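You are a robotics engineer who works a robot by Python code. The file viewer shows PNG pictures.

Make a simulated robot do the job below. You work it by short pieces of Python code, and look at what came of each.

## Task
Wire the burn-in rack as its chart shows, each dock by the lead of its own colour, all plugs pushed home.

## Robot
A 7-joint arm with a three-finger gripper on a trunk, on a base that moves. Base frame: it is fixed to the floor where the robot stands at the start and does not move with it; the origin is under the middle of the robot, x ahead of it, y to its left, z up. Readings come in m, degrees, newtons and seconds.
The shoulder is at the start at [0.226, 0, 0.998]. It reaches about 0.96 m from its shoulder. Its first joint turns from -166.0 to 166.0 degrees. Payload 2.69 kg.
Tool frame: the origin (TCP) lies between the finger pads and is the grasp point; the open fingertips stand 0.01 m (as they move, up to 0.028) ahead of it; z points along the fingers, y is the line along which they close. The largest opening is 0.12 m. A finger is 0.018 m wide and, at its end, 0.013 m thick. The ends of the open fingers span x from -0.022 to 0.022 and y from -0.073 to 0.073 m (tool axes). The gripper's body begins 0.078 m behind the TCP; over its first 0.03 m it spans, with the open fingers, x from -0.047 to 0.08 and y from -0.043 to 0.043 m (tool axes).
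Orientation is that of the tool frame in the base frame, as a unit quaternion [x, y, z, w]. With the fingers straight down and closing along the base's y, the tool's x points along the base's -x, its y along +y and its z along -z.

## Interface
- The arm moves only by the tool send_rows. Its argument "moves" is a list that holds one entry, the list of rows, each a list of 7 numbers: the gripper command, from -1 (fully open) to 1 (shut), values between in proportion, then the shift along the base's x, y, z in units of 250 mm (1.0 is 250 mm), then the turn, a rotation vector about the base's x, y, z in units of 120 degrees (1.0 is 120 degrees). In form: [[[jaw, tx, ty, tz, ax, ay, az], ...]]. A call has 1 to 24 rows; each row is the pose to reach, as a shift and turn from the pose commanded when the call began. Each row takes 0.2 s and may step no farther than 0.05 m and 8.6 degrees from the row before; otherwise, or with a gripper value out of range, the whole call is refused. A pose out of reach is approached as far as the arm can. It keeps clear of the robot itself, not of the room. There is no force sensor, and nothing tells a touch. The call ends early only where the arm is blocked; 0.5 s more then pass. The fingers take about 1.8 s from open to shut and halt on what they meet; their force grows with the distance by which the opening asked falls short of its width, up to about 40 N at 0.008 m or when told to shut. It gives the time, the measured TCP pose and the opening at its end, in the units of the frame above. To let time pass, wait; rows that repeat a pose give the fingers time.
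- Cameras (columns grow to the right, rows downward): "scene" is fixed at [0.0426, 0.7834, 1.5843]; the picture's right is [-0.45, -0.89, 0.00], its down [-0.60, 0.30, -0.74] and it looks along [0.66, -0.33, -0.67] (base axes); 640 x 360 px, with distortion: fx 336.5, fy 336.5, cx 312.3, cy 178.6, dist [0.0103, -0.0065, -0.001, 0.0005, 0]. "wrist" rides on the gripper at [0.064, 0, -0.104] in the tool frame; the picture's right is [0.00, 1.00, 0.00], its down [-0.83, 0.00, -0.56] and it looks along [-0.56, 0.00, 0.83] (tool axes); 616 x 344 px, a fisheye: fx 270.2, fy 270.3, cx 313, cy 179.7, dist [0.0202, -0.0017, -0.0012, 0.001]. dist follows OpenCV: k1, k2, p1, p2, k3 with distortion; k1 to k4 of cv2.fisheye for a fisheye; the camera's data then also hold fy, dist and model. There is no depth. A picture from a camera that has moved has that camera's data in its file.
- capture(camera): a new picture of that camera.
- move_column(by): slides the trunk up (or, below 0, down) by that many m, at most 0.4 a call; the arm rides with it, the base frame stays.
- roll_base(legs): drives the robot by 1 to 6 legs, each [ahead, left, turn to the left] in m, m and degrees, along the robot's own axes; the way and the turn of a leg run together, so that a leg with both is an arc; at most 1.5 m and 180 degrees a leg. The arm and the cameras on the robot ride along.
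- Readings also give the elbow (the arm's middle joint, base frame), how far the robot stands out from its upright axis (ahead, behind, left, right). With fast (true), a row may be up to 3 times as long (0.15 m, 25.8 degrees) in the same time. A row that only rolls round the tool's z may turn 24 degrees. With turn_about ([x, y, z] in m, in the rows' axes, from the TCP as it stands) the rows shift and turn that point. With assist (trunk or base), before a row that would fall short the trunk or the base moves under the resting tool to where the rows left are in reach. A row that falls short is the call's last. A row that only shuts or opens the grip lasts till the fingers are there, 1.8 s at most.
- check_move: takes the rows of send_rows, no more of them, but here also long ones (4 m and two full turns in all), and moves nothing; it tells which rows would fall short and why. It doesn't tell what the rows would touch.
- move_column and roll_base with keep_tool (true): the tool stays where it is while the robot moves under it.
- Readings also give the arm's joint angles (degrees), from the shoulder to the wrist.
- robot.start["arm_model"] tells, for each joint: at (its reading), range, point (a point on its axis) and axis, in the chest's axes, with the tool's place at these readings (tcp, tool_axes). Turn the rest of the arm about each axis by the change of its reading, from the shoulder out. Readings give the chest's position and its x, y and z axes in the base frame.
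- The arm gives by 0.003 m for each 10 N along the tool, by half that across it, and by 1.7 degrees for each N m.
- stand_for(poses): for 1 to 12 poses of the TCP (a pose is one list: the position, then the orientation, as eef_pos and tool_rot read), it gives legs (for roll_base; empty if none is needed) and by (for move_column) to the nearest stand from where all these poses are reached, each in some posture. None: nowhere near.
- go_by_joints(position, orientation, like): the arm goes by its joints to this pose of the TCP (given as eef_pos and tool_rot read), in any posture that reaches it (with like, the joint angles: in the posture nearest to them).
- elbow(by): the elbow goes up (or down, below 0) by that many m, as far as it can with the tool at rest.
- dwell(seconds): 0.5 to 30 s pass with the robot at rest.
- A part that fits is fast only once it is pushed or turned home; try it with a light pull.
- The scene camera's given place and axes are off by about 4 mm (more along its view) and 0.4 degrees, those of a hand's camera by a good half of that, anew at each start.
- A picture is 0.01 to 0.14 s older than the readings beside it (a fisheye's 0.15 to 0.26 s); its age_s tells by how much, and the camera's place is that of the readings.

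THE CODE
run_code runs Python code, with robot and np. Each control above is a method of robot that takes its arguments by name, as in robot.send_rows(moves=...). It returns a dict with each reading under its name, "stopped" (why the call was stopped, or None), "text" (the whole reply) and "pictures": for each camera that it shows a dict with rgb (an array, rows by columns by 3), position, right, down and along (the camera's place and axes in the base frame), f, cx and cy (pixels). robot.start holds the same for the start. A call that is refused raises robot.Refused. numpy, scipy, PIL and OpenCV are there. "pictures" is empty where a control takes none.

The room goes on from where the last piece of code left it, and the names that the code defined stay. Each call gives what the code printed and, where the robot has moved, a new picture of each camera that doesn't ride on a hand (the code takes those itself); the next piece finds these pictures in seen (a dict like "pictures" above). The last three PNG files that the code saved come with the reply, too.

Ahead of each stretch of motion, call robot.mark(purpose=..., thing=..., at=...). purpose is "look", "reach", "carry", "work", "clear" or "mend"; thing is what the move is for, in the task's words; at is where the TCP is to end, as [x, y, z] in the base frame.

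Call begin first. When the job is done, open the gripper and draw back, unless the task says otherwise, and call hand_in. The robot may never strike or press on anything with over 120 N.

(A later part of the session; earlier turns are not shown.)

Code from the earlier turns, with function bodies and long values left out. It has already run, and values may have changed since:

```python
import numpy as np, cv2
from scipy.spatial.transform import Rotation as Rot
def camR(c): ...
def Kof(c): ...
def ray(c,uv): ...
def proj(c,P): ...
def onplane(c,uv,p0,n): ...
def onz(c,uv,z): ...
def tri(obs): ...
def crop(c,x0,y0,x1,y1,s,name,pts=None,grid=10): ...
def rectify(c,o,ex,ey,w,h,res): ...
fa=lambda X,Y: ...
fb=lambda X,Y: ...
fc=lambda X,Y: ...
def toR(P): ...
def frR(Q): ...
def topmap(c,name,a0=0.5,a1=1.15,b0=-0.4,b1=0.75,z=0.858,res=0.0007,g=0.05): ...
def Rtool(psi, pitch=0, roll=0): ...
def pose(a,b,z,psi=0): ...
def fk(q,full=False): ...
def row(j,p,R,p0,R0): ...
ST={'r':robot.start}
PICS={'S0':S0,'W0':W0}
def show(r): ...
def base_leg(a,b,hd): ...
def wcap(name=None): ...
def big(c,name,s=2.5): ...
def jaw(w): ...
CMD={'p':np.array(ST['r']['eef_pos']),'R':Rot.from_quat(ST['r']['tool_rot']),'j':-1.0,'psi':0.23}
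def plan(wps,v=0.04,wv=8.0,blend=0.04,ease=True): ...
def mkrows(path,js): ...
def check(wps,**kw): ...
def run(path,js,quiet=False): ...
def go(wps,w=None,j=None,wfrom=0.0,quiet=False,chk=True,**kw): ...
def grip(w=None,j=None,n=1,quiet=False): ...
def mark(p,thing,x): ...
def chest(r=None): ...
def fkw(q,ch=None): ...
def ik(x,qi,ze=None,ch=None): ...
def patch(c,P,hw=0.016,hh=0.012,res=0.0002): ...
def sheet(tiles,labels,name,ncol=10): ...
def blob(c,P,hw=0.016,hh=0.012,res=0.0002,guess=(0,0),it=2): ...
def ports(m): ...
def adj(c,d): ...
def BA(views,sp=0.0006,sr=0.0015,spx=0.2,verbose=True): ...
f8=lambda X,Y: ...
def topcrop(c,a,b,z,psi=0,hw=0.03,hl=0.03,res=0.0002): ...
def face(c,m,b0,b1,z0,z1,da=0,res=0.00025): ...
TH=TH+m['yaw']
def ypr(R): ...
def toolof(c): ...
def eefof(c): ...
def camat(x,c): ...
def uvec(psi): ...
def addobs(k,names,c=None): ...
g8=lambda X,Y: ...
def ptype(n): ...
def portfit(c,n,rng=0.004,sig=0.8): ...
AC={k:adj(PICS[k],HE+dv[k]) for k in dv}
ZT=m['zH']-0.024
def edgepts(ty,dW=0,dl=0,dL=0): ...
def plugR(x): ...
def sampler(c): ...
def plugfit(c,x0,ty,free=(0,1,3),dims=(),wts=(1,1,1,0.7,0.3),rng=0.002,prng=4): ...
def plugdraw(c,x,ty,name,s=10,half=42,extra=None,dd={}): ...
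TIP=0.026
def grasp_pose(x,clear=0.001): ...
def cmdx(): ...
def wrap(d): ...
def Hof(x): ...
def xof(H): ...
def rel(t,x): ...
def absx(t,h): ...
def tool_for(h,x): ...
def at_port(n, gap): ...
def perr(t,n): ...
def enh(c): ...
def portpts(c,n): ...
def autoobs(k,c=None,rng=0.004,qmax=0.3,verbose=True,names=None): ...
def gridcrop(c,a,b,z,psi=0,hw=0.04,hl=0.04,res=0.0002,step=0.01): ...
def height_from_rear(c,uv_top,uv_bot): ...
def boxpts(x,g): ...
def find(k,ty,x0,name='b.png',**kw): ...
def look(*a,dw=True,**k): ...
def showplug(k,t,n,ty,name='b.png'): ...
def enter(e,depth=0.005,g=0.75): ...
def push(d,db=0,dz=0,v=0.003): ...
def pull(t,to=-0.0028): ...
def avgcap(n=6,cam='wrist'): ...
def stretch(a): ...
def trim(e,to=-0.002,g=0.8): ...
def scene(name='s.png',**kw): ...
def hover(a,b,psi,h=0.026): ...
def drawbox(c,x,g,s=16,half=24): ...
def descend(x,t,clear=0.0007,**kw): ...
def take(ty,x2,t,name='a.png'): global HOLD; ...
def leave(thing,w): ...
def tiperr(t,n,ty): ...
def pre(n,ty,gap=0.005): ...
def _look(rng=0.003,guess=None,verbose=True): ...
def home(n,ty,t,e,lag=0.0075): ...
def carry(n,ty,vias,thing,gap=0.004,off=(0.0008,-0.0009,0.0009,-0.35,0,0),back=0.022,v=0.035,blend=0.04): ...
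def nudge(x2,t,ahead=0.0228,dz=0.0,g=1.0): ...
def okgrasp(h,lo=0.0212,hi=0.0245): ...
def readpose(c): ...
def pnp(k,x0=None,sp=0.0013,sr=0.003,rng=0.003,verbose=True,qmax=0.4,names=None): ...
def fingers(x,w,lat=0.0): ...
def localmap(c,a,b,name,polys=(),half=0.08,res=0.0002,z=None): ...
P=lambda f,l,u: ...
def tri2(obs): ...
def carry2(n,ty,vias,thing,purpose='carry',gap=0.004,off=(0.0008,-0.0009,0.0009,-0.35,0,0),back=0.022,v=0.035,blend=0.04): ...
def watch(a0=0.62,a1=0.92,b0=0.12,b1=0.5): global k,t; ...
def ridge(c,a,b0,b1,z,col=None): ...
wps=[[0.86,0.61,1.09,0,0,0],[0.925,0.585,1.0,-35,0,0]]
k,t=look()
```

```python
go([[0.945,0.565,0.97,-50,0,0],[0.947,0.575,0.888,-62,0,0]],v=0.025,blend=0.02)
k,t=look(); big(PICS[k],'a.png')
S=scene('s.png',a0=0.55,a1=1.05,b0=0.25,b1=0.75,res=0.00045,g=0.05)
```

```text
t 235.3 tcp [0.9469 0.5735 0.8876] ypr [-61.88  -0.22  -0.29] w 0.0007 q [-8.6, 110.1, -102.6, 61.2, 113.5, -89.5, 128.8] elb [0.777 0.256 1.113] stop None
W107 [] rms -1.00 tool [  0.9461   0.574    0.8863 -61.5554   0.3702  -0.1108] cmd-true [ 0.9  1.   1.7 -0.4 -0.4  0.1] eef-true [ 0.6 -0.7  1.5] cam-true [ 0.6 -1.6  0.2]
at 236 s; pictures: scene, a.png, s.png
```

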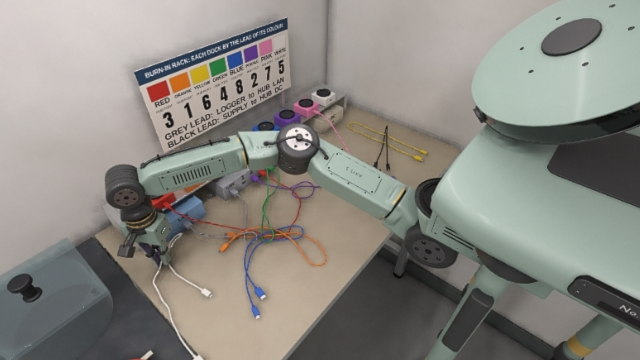

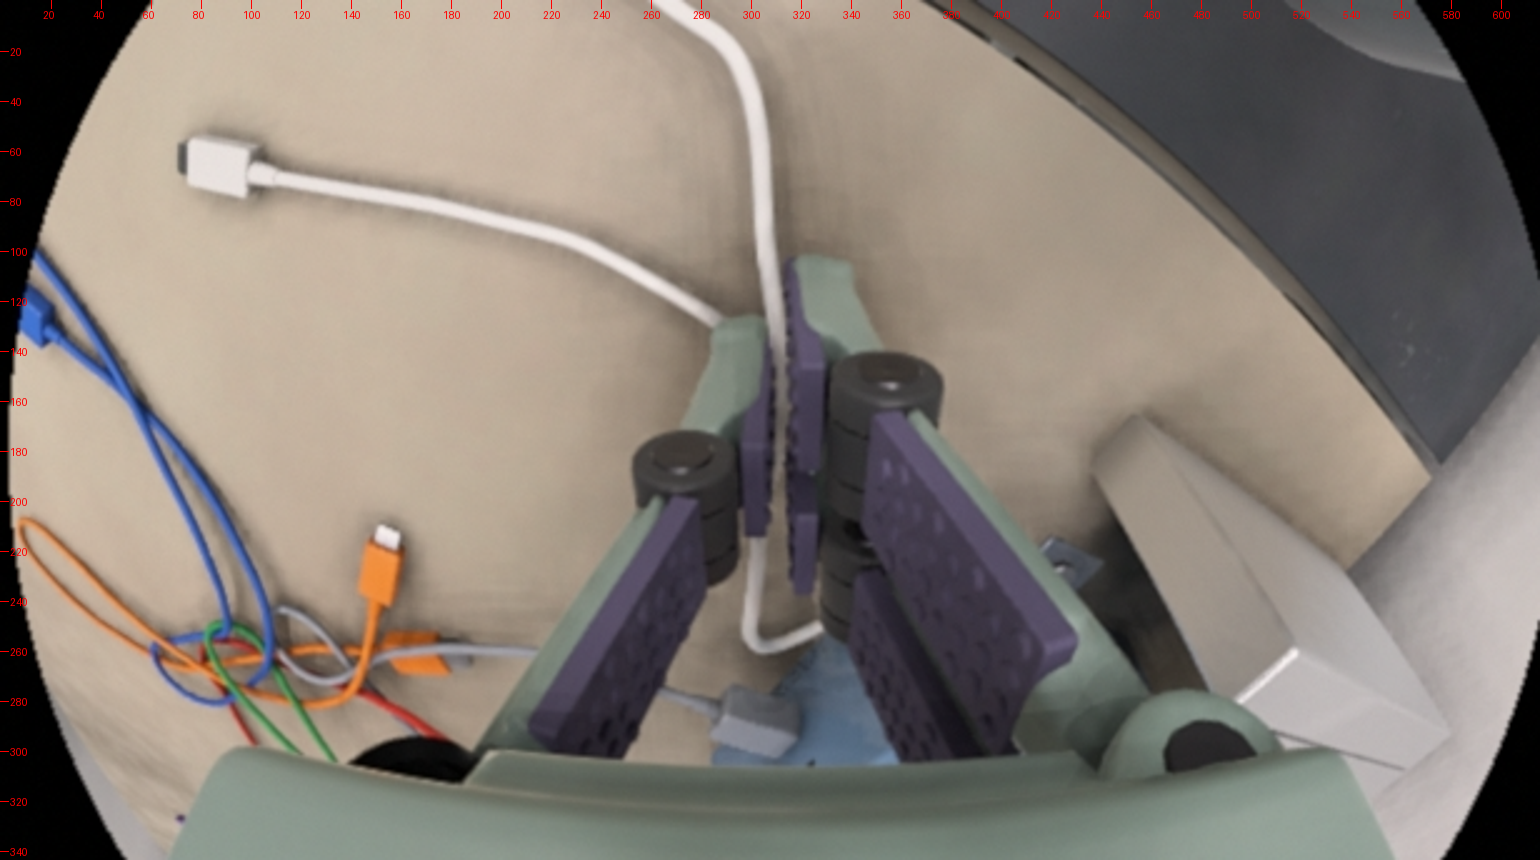

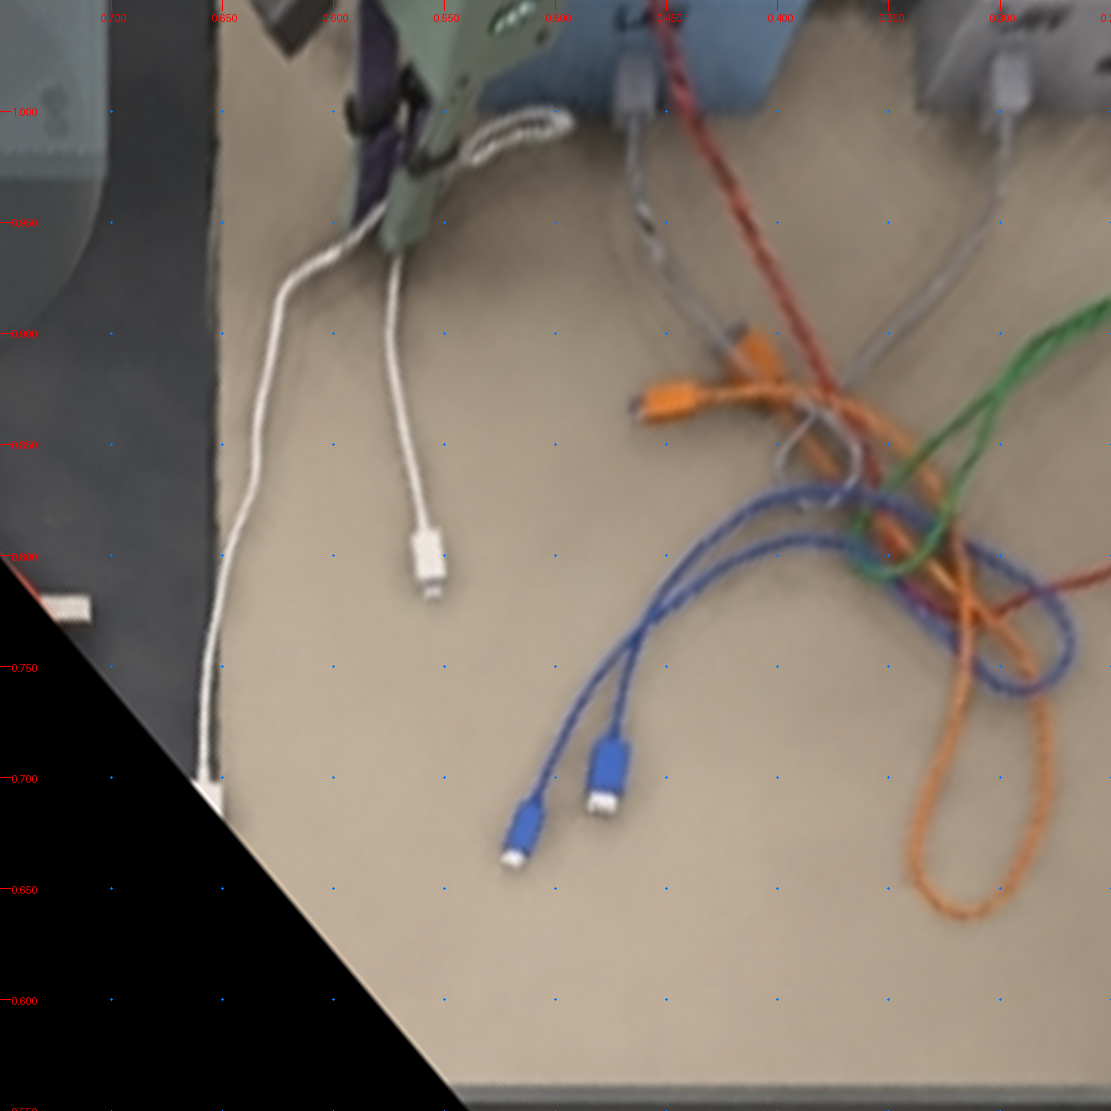

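```python
def curve3d(c1,pts1,c2,pts2,zr=(0.852,0.96)):
    from scipy.interpolate import splprep,splev
    tck,_=splprep(np.array(pts2,float).T,s=0,k=min(3,len(pts2)-1)); C2=np.array(splev(np.linspace(0,1,600),tck)).T
    out=[]
    for uv in pts1:
        zs=np.arange(zr[0],zr[1],0.0005); P=np.array([np.array(onz(c1,uv,z)).reshape(3) for z in zs]); q=np.array(proj(c2,P)).reshape(-1,2)
        d=np.sqrt(((q[:,None]-C2[None])**2).sum(2)).min(1); i=d.argmin(); out.append(np.r_[toR(P[i]).reshape(3),d[i]])
    return np.array(out)
red91=[(275,40),(279,70),(285,95),(292,115),(300,145),(312,180),(324,215),(332,245)]
red106=[(100,138),(120,150),(140,161),(160,173),(185,188),(212,203),(240,223)]
print(curve3d(AC['W91'],red91,AC['W106'],red106).round(4))
g91=[(283,55),(290,72),(303,90),(316,108),(326,135),(332,170),(329,205)]
g106=[(114,135),(118,147),(130,153),(150,151),(180,152),(210,160),(232,174),(250,195)]
print(curve3d(AC['W91'],g91,AC['W106'],g106).round(4))
crop(AC['W106'],40,90,260,230,6,'a.png',grid=10)
crop(AC['W107'],50,200,230,305,7,'b.png',grid=10)
```

```text
[[0.8455 0.3571 0.852  0.2353]
 [0.8642 0.3714 0.8575 0.1233]
 [0.8776 0.3847 0.8655 0.0964]
 [0.8864 0.3963 0.874  0.1265]
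 [0.9009 0.4118 0.8845 0.1477]
 [0.9154 0.4308 0.899  0.1357]
 [0.9304 0.4501 0.913  0.2358]
 [0.9459 0.4667 0.924  0.123 ]]
[[0.8523 0.3684 0.8575 0.1215]
 [0.8614 0.3796 0.858  0.0977]
 [0.8682 0.3951 0.862  0.0506]
 [0.8746 0.4105 0.8665 0.0098]
 [0.891  0.4298 0.865  0.0608]
 [0.917  0.4521 0.865  0.1578]
 [0.9479 0.4682 0.871  0.0889]]
at 236 s; pictures: a.png, b.png
```

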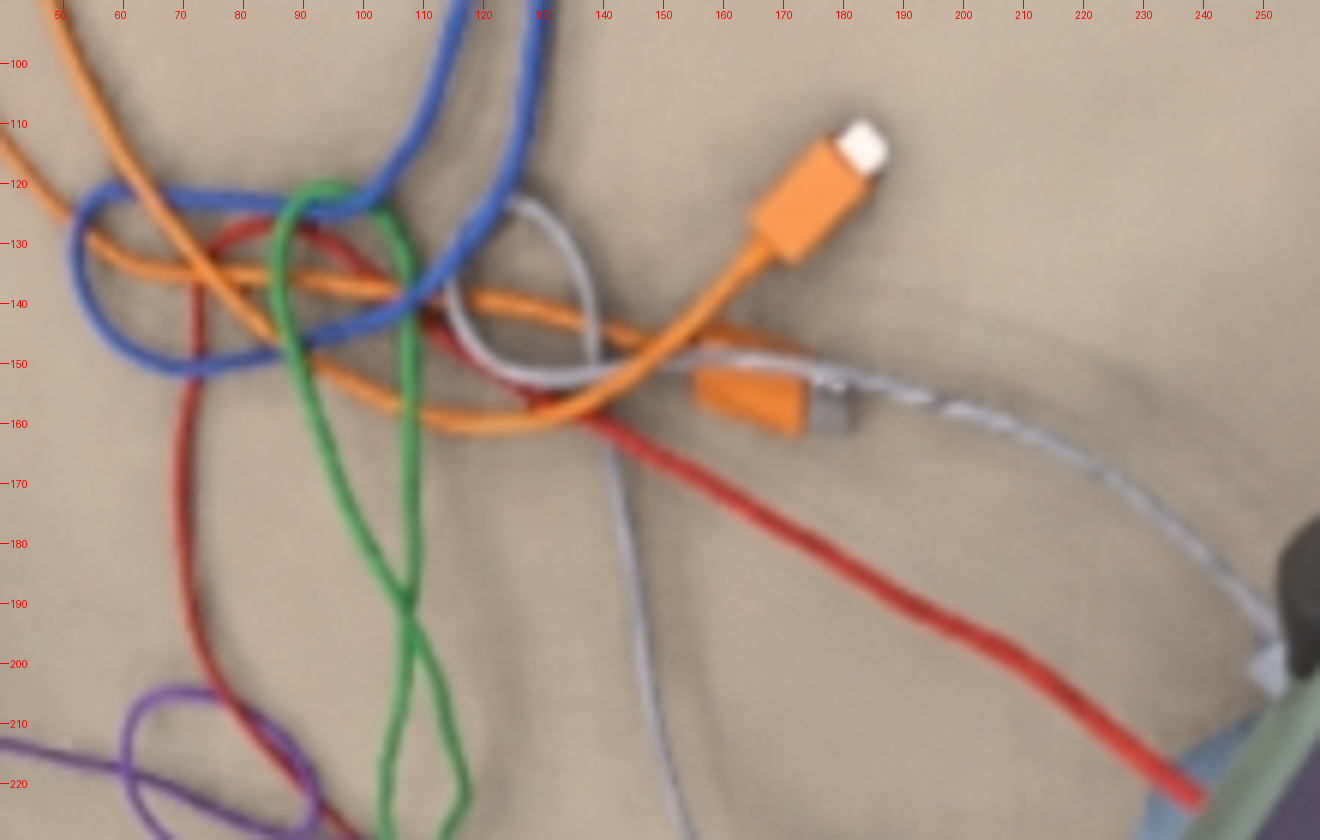

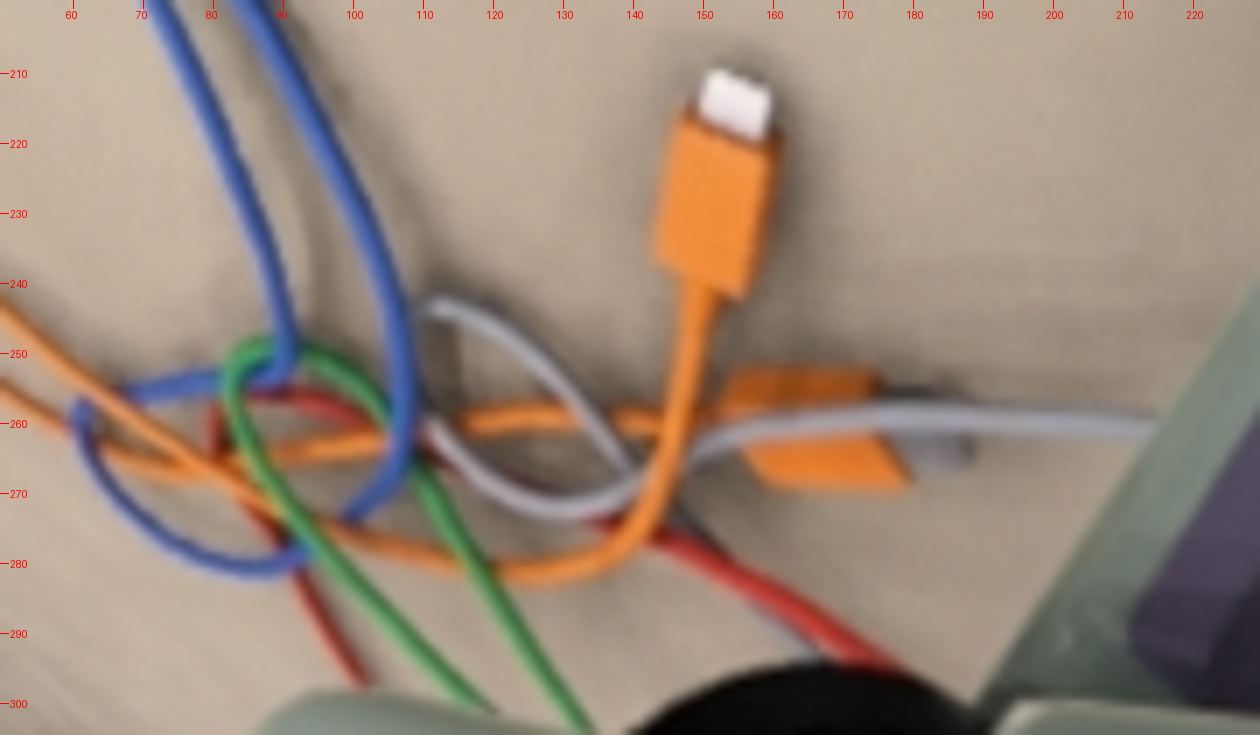

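```python
c0=leave('white lead',0.018)
G=np.array([0.695,0.333,ZT+TIP+0.028,-10,0,0])
drag=[[0.712,0.20,ZT+TIP,40,0,0],[0.685,0.06,ZT+TIP,85,0,0],[0.60,-0.115,ZT+TIP,110,0,0]]
wps=[c0+[-0.005,0,0.05,0,0,0],[0.80,0.45,0.965,-35,0,0],G+[0,0,0.02,0,0,0],G]
print(check(wps+[G-[0,0,0.028,0,0,0]]+drag,v=0.05))
mark('reach','orange lead',G-[0,0,0.028,0,0,0])
go(wps,v=0.04,blend=0.03)
k,t=look(); big(PICS[k],'a.png'); localmap(AC[k],0.73,0.31,'b.png',fingers([0.695+0.0226*0.985,0.333-0.0226*0.174,0.854,-10,0,0],0.018),half=0.1,res=0.0002,z=0.855)
S=scene('s.png',a0=0.55,a1=1.05,b0=0.1,b1=0.75,res=0.00055,g=0.05)
```

```text
would fall short: row 24 (row 24: the arm would meet the robot's body; short by 0.025 m and 3.0 degrees; another posture of the arm reaches the last pose; with assist the robot looks for a place from which the rows are in reach)
t 239.6 tcp [0.6939 0.3331 0.906 ] ypr [-10.02  -0.23  -0.03] w 0.018 q [39.2, 102.9, -67.2, 137.2, 115.4, -95.4, 111.4] elb [ 0.732 -0.022  1.094] stop None
W108 [] rms -1.00 tool [ 0.6934  0.3346  0.9047 -9.6961  0.2379  0.0721] cmd-true [ 1.6 -1.6  1.6 -0.3 -0.2 -0.1] eef-true [ 0.5 -1.4  1.3] cam-true [ 0.7 -0.9  0.4]
at 240 s; pictures: scene, a.png, b.png, s.png
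```

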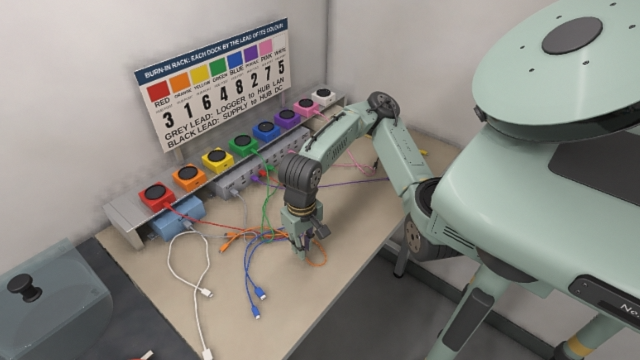

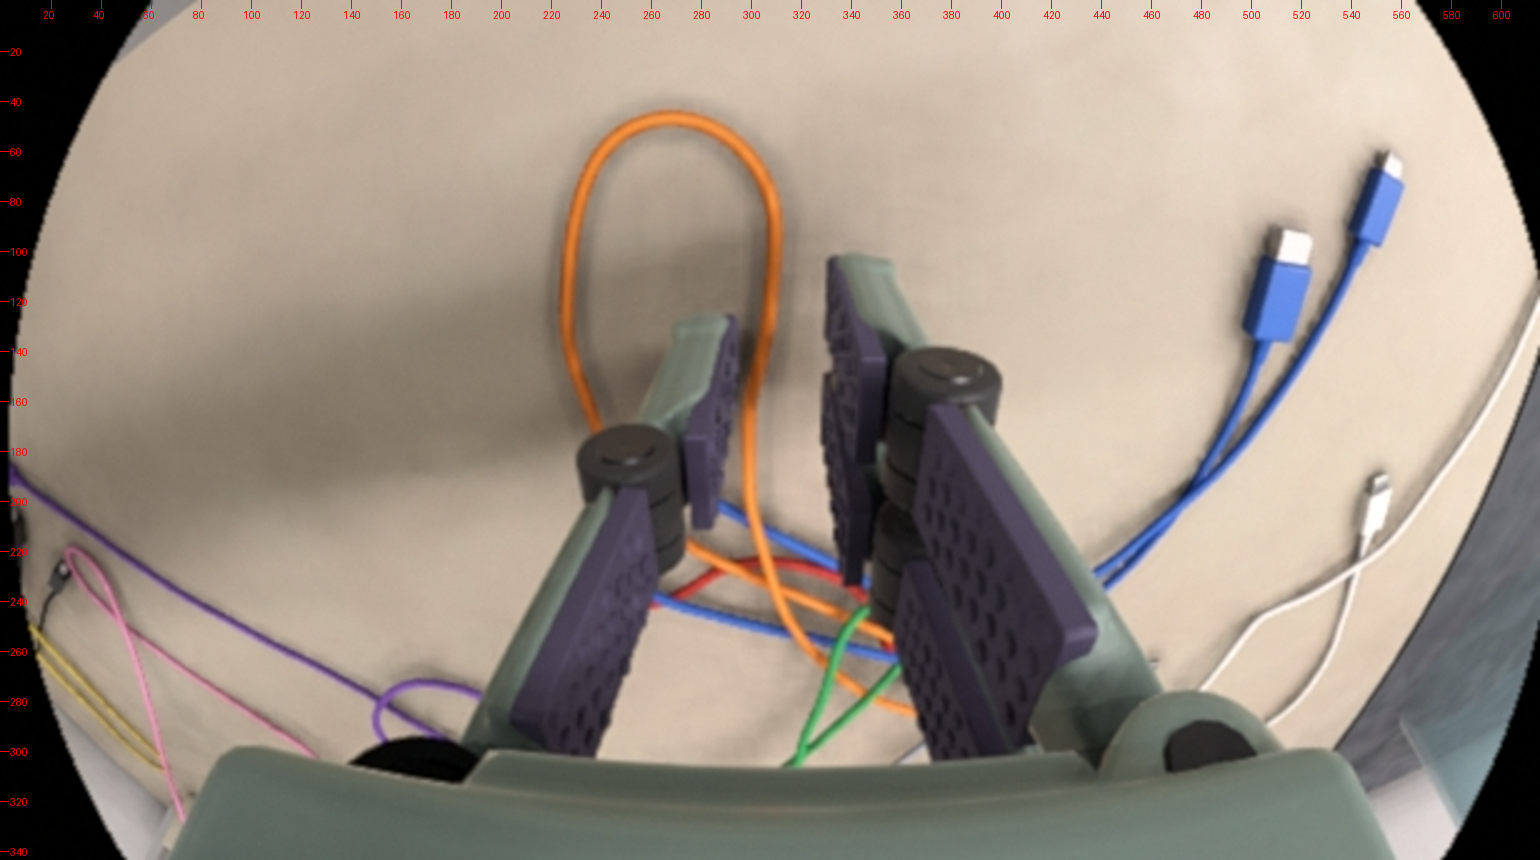

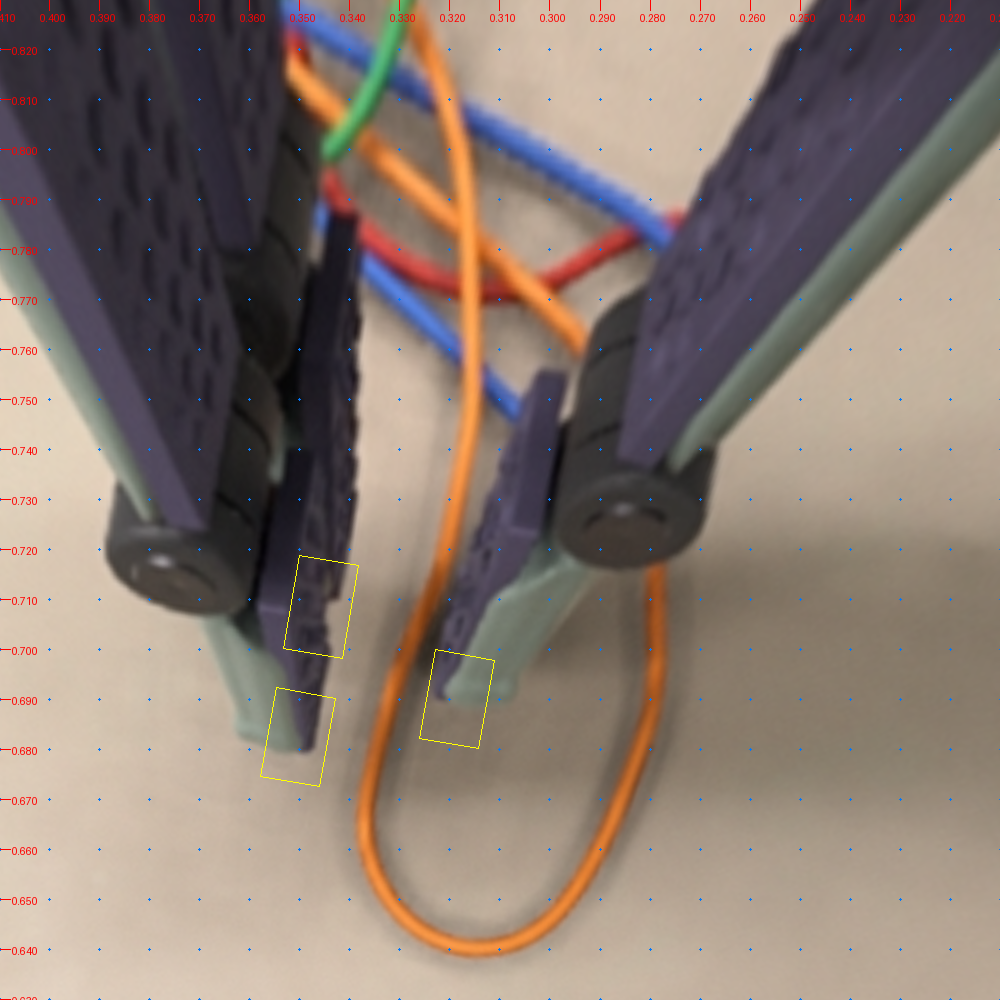

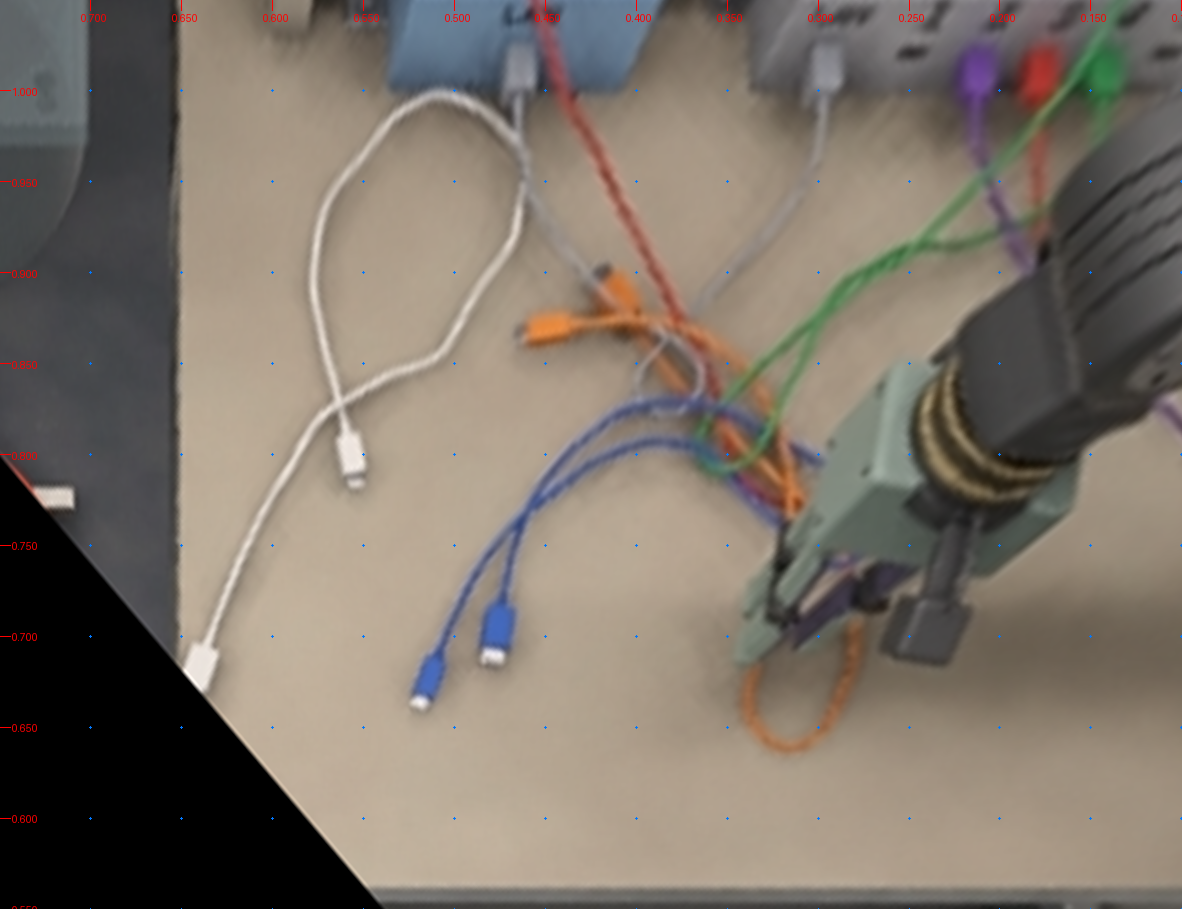

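```python
x,y,h=ST['r']['robot x, y, heading']; B=toR([x,y,0]); print('base',B.round(4),h-np.degrees(TH))
def chk_at(sh,wps,hd=0,**kw):
    # sh = shoulder position (a,b) of the stand to be tested, hd = base heading there
    s0=B[:2]+0.226*np.array([np.cos(np.radians(h)-TH),np.sin(np.radians(h)-TH)])
    dh=np.radians(h-np.degrees(TH)-hd); Rm=np.array([[np.cos(dh),-np.sin(dh)],[np.sin(dh),np.cos(dh)]])
    W=[np.r_[s0+Rm@(np.array(w_[:2])-sh),w_[2],w_[3]+np.degrees(dh),w_[4:]] for w_ in wps]
    return check(W,v=0.2,wv=40,blend=0.001,ease=False)[:170]
z0=ZT+TIP
tests={'drag':[[0.695,0.33,z0,-10,0,0],[0.645,0.25,z0,40,0,0],[0.68,0.13,z0,80,0,0],[0.68,0.04,z0,95,0,0],[0.60,-0.12,z0,110,0,0]],
'odock':[[0.9,0.35,0.97,0,0,0],[1.02,0.391,0.972,0,0,0]],
'wdock':[[0.85,0.0,0.97,0,0,0],[1.02,-0.209,0.972,0,0,0]],
'yel+':[[0.8,0.1,0.95,60,0,0],[0.678,-0.258,z0,180,0,0]],
'yel-':[[0.8,0.1,0.95,-60,0,0],[0.678,-0.258,z0,-180,0,0]],
'whA':[[0.75,0.45,0.95,90,0,0],[0.695,0.635,z0,165,0,0]],
'purC':[[0.8,0.1,0.95,-60,0,0],[0.687,-0.057,z0,-140,0,0]],
'black':[[0.8,0.1,0.95,60,0,0],[0.715,-0.125,z0,120,0,0]]}
for sh,hd in [((0.425,0.085),0),((0.425,0.085),-15)]:
    print(sh,hd)
    for n,w_ in tests.items():
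        try: print('  ',n,chk_at(np.array(sh),w_,hd))
        except Exception as ex: print('  ',n,'ERR',str(ex)[:150])
```

```text
base [0.2174 0.1764 0.    ] -0.831563343866403
(0.425, 0.085) 0
   drag every row is in reach
   odock every row is in reach
   wdock every row is in reach
   yel+ would fall short: row 5 (row 5: the arm would meet the robot's body; short by 0.004 m and 10.0 degrees; another posture of the arm reaches the last pose; with assist the 
   yel- would fall short: row 5 (row 5: the arm would meet the robot's body; short by 0.058 m and 18.0 degrees; another posture of the arm reaches the last pose; with assist the 
   whA every row is in reach
   purC would fall short: row 4 (row 4: the arm would meet the robot's body; short by 0.016 m and 6.0 degrees; another posture of the arm reaches the last pose; with assist the r
   black every row is in reach
(0.425, 0.085) -15
   drag every row is in reach
   odock every row is in reach
   wdock every row is in reach
   yel+ would fall short: row 6 (row 6: the arm would meet the robot's body; short by 0.003 m and 9.0 degrees; another posture of the arm reaches the last pose; with assist the r
   yel- would fall short: row 4 (row 4: the arm would meet the robot's body; short by 0.055 m and 17.0 degrees; another posture of the arm reaches the last pose; with assist the 
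   whA would fall short: row 5 (row 5: joint 2, 7 at its end (1 is at the shoulder); short by 0.037 m and 114.0 degrees; another posture of the arm reaches the last pose; with a
   purC would fall short: row 3 (row 3: the arm would meet the robot's body; short by 0.013 m and 5.0 degrees; another posture of the arm reaches the last pose; with assist the r
   black every row is in reach
at 240 s; pictures: scene
```

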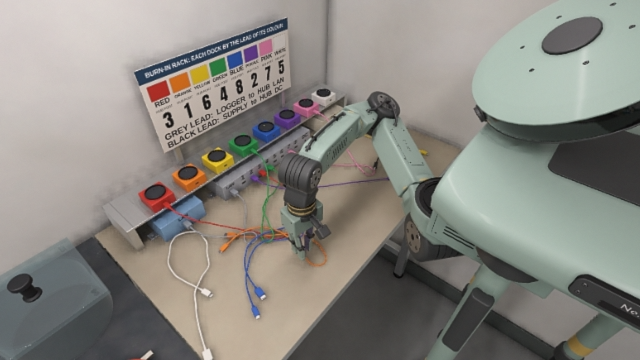

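```python
z0=ZT+TIP
G=np.array([0.679,0.3338,z0+0.0005,-9,0,0])
zd=z0+0.0007
d1=[[0.683,0.285,zd,42,0,0],[0.713,0.175,zd,85,0,0],[0.70,0.09,zd,102,0,0]]
print(check([G]+d1+[[0.62,-0.095,zd,110,0,0]],v=0.04))
go([G+[0.002,0,0.012,0,0,0],G],v=0.016,blend=0.006)
grip(w=0.0004)
mark('work','orange lead',[0.62,-0.095,z0,110,0,0])
go(d1,v=0.022,blend=0.03)
k,t=look(); big(PICS[k],'a.png')
S=scene('s.png',a0=0.55,a1=1.05,b0=0.0,b1=0.6,res=0.0005,g=0.05)
```

```text
every row is in reach
t 241.3 tcp [0.6776 0.3335 0.879 ] ypr [-9.1  -0.1  -0.13] w 0.018 q [38.8, 101.5, -70.4, 141.0, 112.3, -93.1, 113.3] elb [ 0.739 -0.023  1.081] stop None
t 242.2 tcp [0.6793 0.3337 0.8783] ypr [-9.1  -0.1  -0.13] w 0.0016 q [38.8, 101.4, -70.5, 141.0, 112.2, -93.1, 113.4] elb [ 0.733 -0.023  1.079] stop None
t 246.0 tcp [0.7005 0.0903 0.8776] ypr [102.     0.05  -0.41] w 0.0001 q [90.3, 96.3, -67.8, 143.4, 111.5, -97.7, -46.6] elb [ 0.47  -0.181  1.051] stop None
W109 ['h1'] rms 0.01 tool [  0.6993   0.0935   0.8767 102.3517  -0.0475  -0.1249] cmd-true [ 0.7 -3.5  2.3 -0.4  0.   0.1] eef-true [ 1.3 -2.9  1. ] cam-true [ 1.9 -0.9  1.3]
at 247 s; pictures: scene, a.png, s.png
```

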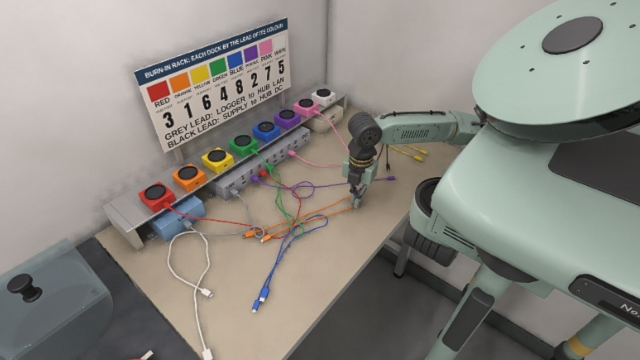

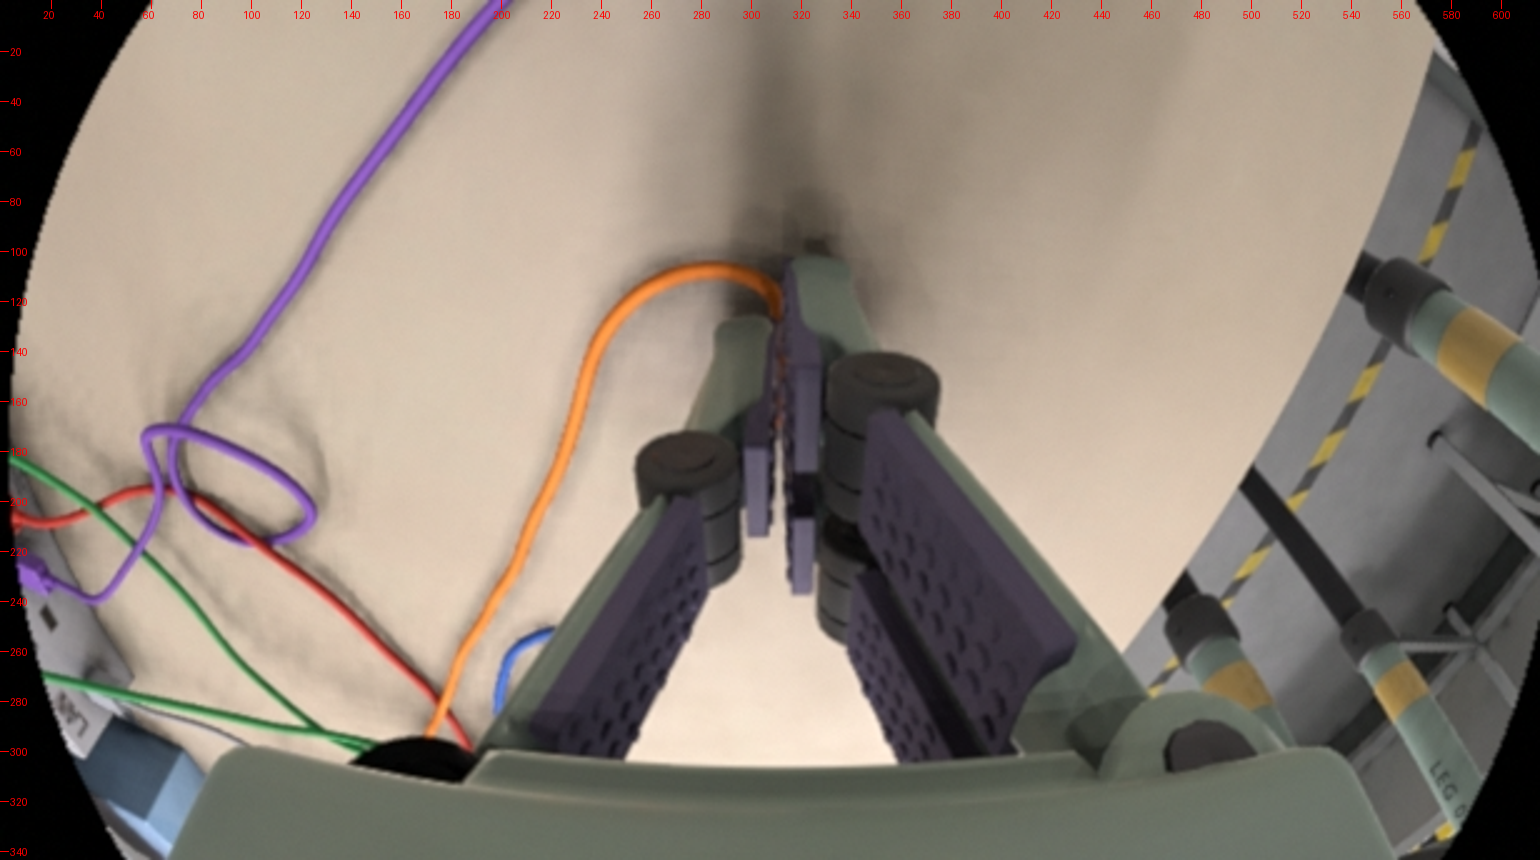

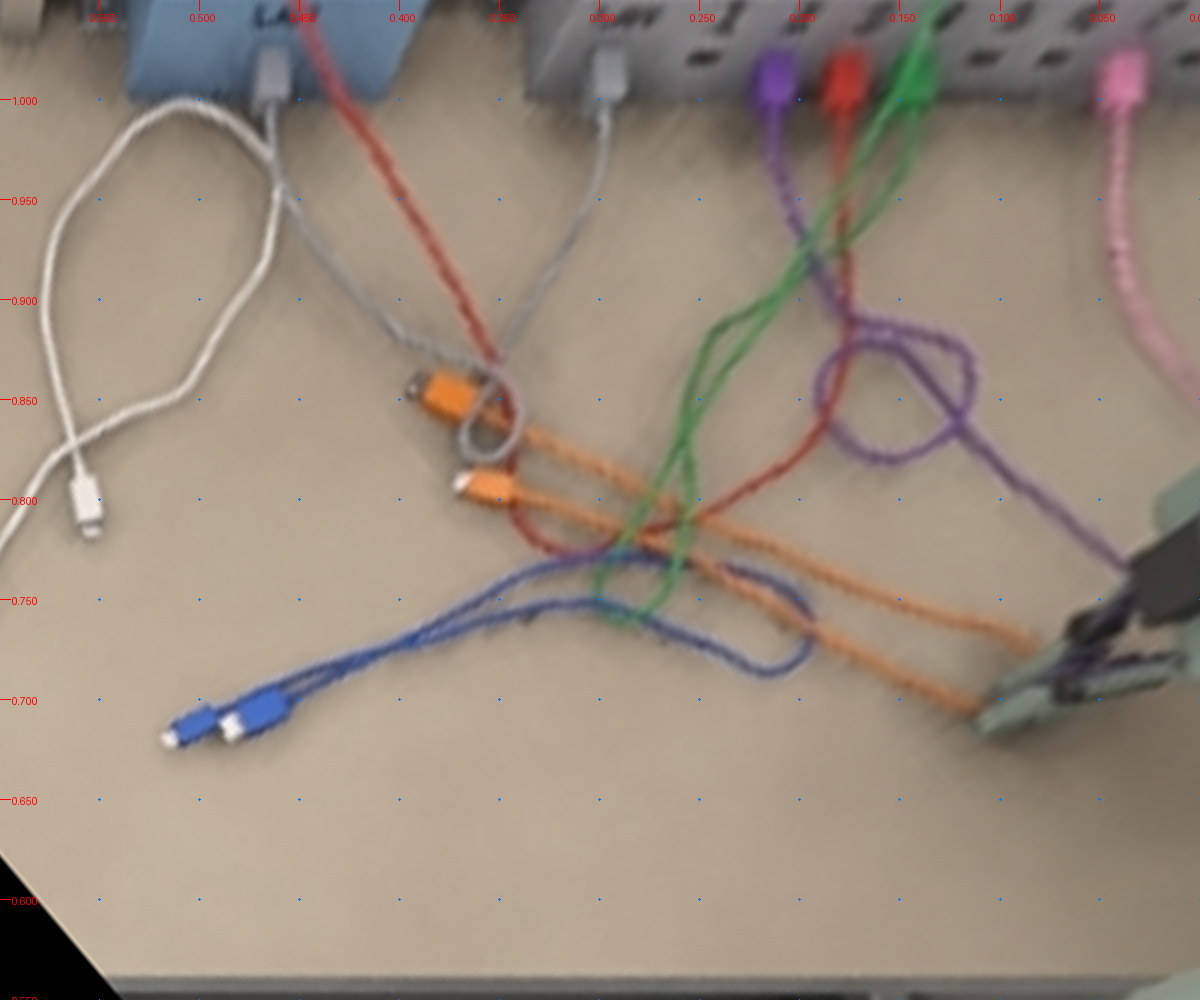

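```python
go([[0.668,0.005,zd,105,0,0]],v=0.016)
k,t=look()
S=scene('s.png',a0=0.55,a1=1.05,b0=-0.1,b1=0.55,res=0.0005,g=0.05)
```

```text
t 248.3 tcp [0.6677 0.0039 0.8772] ypr [105.18  -0.05  -0.36] w 0.0001 q [108.9, 97.0, -68.3, 141.4, 111.3, -97.3, -70.3] elb [ 0.359 -0.172  1.055] stop None
W110 ['h1'] rms 0.01 tool [  0.6665   0.0068   0.8766 105.7047   0.0683  -0.2552] cmd-true [ 1.5 -1.8  2.4 -0.7 -0.1  0.3] eef-true [ 1.3 -2.7  0.6] cam-true [ 2.2 -1.5  0.8]
at 249 s; pictures: scene, s.png
```

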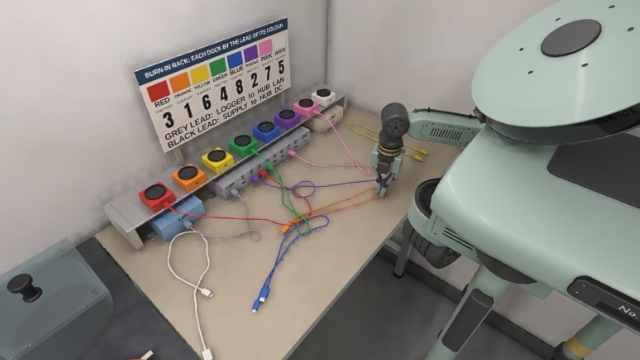

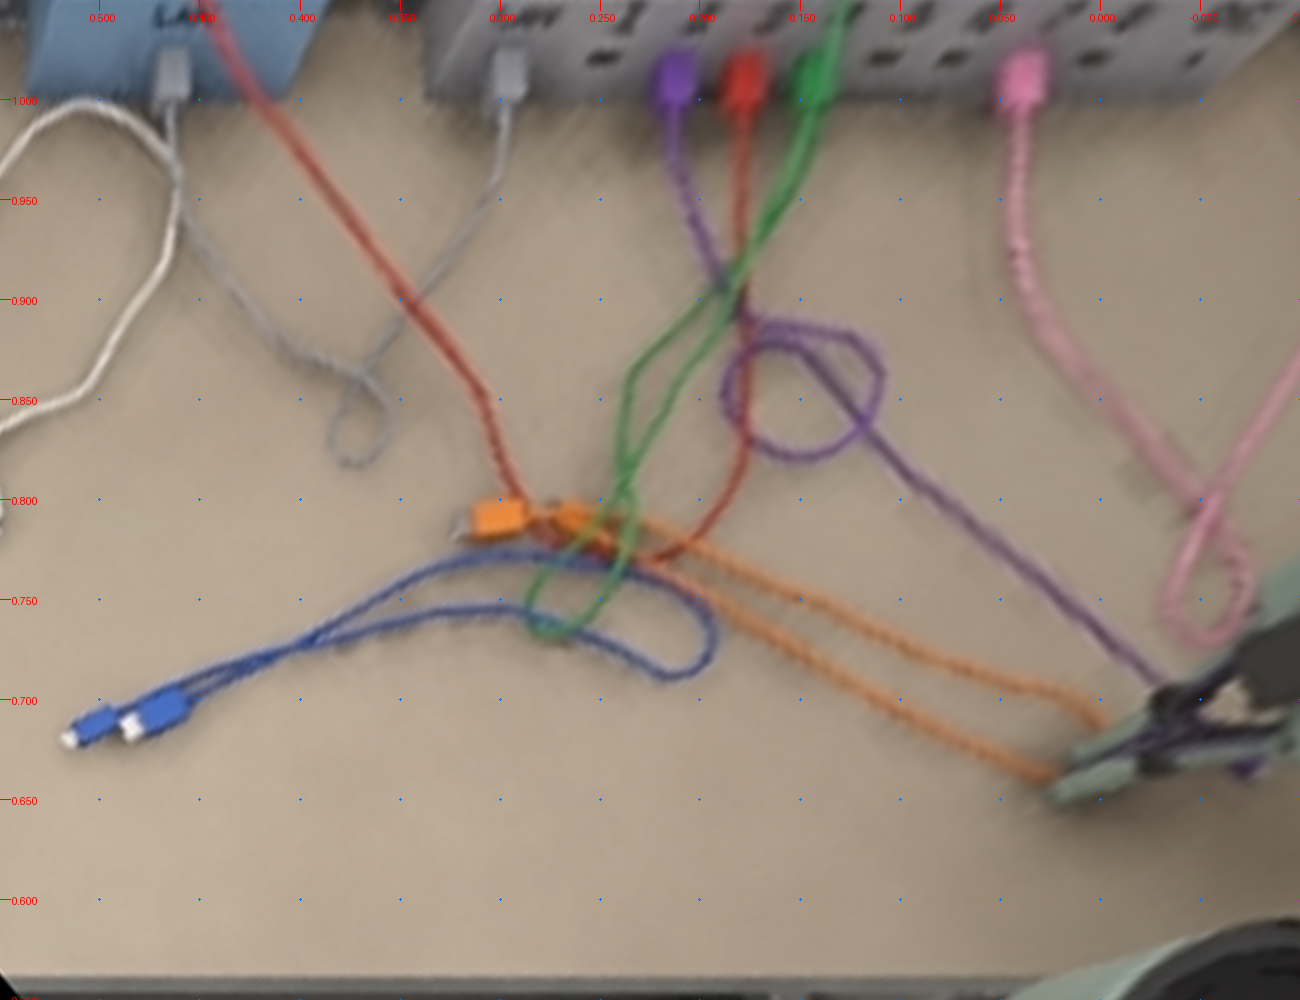

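```python
w_=[[0.628,-0.04,zd,105,0,0],[0.604,-0.09,zd,105,0,0]]
tx=check(w_,v=0.016); print(tx)
if 'every row' in tx:
    go(w_,v=0.016,blend=0.02)
    k,t=look()
    S=scene('s.png',a0=0.55,a1=1.05,b0=-0.1,b1=0.55,res=0.0005,g=0.05)
```

```text
would fall short: row 9 (row 9: the arm would meet the robot's body; short by 0.009 m and 0.0 degrees; another posture of the arm reaches the last pose; with assist the robot looks for a place from which the rows are in reach)
at 249 s; pictures: scene
```

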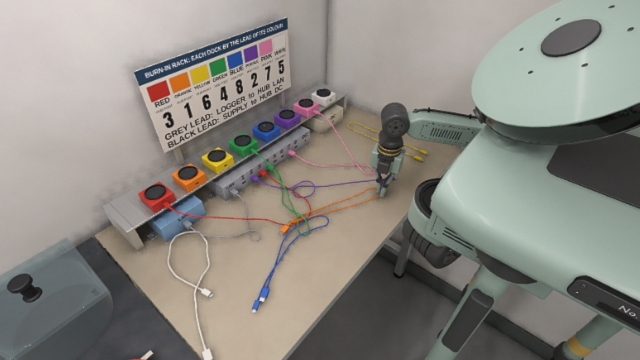

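```python
go([[0.632,-0.052,zd+0.0008,105,0,0]],v=0.016)
k,t=look()
S=scene('s.png',a0=0.55,a1=1.05,b0=-0.1,b1=0.55,res=0.0005,g=0.05)
```

```text
t 250.4 tcp [ 0.6332 -0.0535  0.8791] ypr [105.18  -0.05  -0.36] w 0.0001 q [119.9, 95.4, -69.3, 139.0, 109.3, -98.8, -84.0] elb [ 0.293 -0.153  1.046] stop None
W111 [] rms -1.00 tool [  0.6331  -0.0524   0.8775 105.4394   0.1532  -0.2385] cmd-true [-1.1  0.4  2.3 -0.4 -0.2  0.2] eef-true [-0.  -1.2  1.5] cam-true [ 1.2 -1.1  0.2]
at 251 s; pictures: scene, s.png
```

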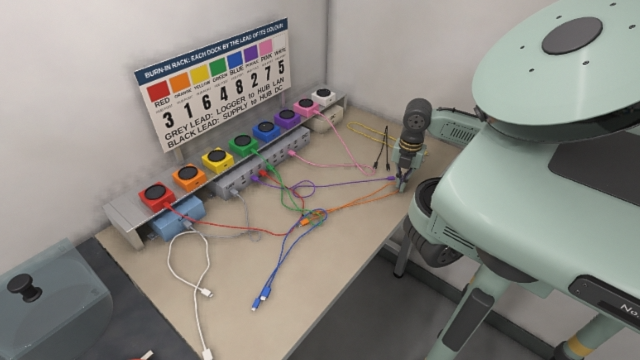

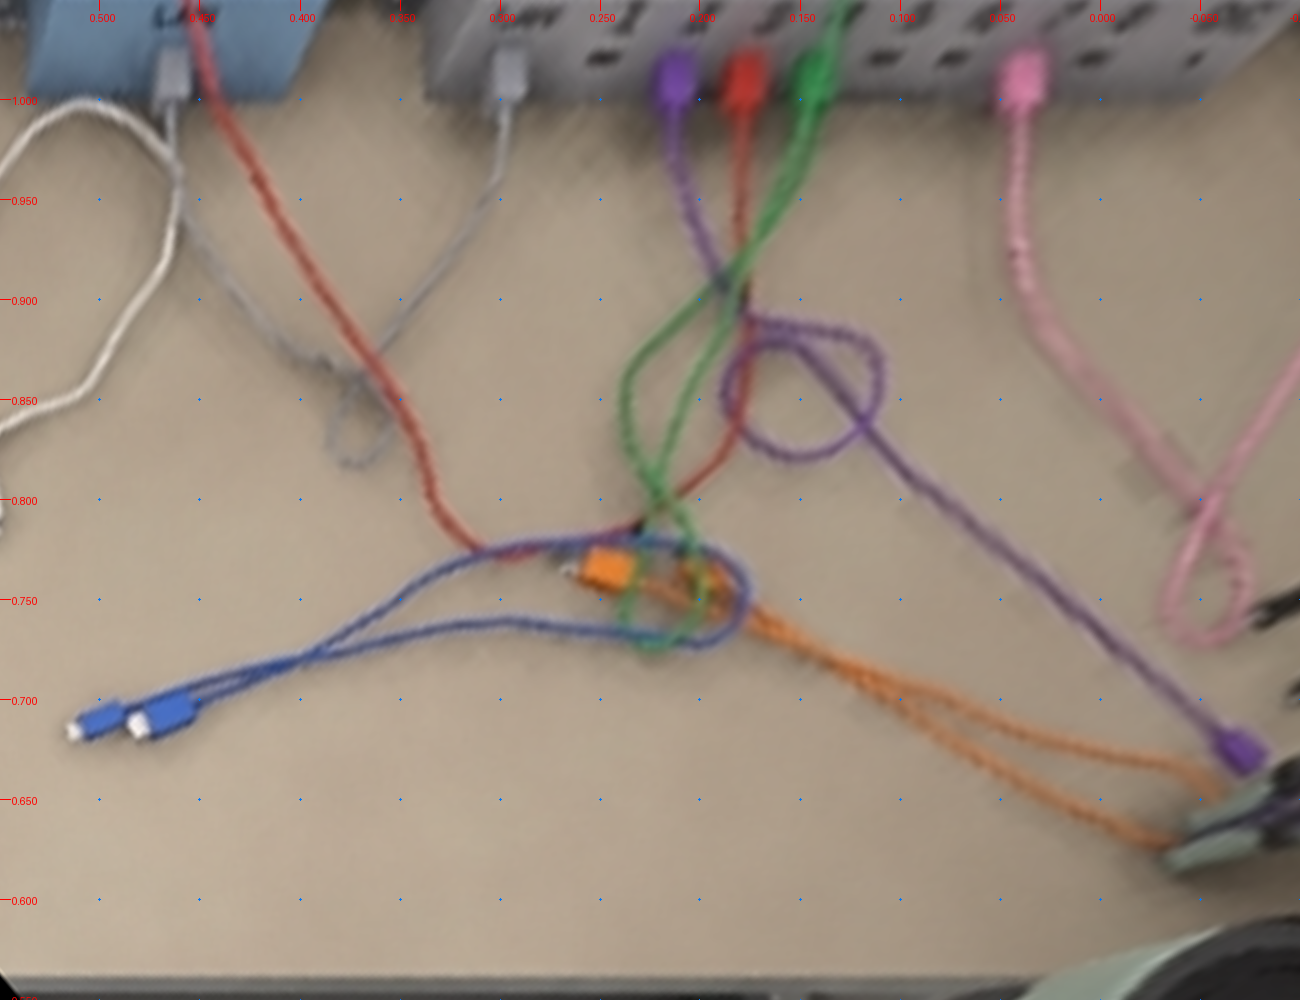

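```python
def roll(a,b,hd=0,keep=False):
    leg=base_leg(a,b,hd); print('leg',np.round(leg,3))
    r=robot.roll_base(legs=[leg],keep_tool=keep) if keep else robot.roll_base(legs=[leg])
    ST['r']=r; print(r['stopped'], r['time'], toR(r['eef_pos']).round(4), toR([*r['robot x, y, heading'][:2],0]).round(4), r['robot x, y, heading'][2]-np.degrees(TH))
    CMD['p']=np.array(r['eef_pos']); CMD['R']=Rot.from_quat(r['tool_rot']) if isinstance(CMD['R'],Rot) else Rot.from_quat(r['tool_rot']).as_matrix()
    return r
print({kk:(type(v),v if kk!='R' else None) for kk,v in CMD.items()})
x,y,h=ST['r']['robot x, y, heading']; B=toR([x,y,0]); hd=h-np.degrees(TH)
r=roll(B[0]-0.028,B[1]-0.11,hd)
print(cmdx())
k,t=look(); big(PICS[k],'a.png')
S=scene('s.png',a0=0.55,a1=1.05,b0=-0.25,b1=0.55,res=0.0006,g=0.05)
```

```text
{'p': (<class 'numpy.ndarray'>, array([0.6012676 , 0.20150751, 0.8797942 ])), 'R': (<class 'scipy.spatial.transform._rotation.Rotation'>, None), 'j': (<class 'float'>, 0.9933333333333333), 'psi': (<class 'numpy.float64'>, np.float64(105.0)), 'x': (<class 'numpy.ndarray'>, array([  0.632    ,  -0.052    ,   0.8797942, 105.       ,   0.       ,   0.       ]))}
leg [-0.026 -0.11   0.   ]
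None 254.4 [ 0.6056 -0.1664  0.8791] [0.1938 0.0667 0.    ] -0.43156334386640083
[  0.60558155  -0.16635925   0.8791     105.07303639  -0.20624463  -0.09991455]
W112 ['h1'] rms 0.01 tool [  0.6038  -0.165    0.8773 105.5804   0.0131  -0.037 ] cmd-true [ 1.7 -1.3  1.8 -0.5 -0.2 -0.1] eef-true [ 1.7 -1.5  2. ] cam-true [ 1.3 -1.5  0.3]
at 255 s; pictures: scene, a.png, s.png
```

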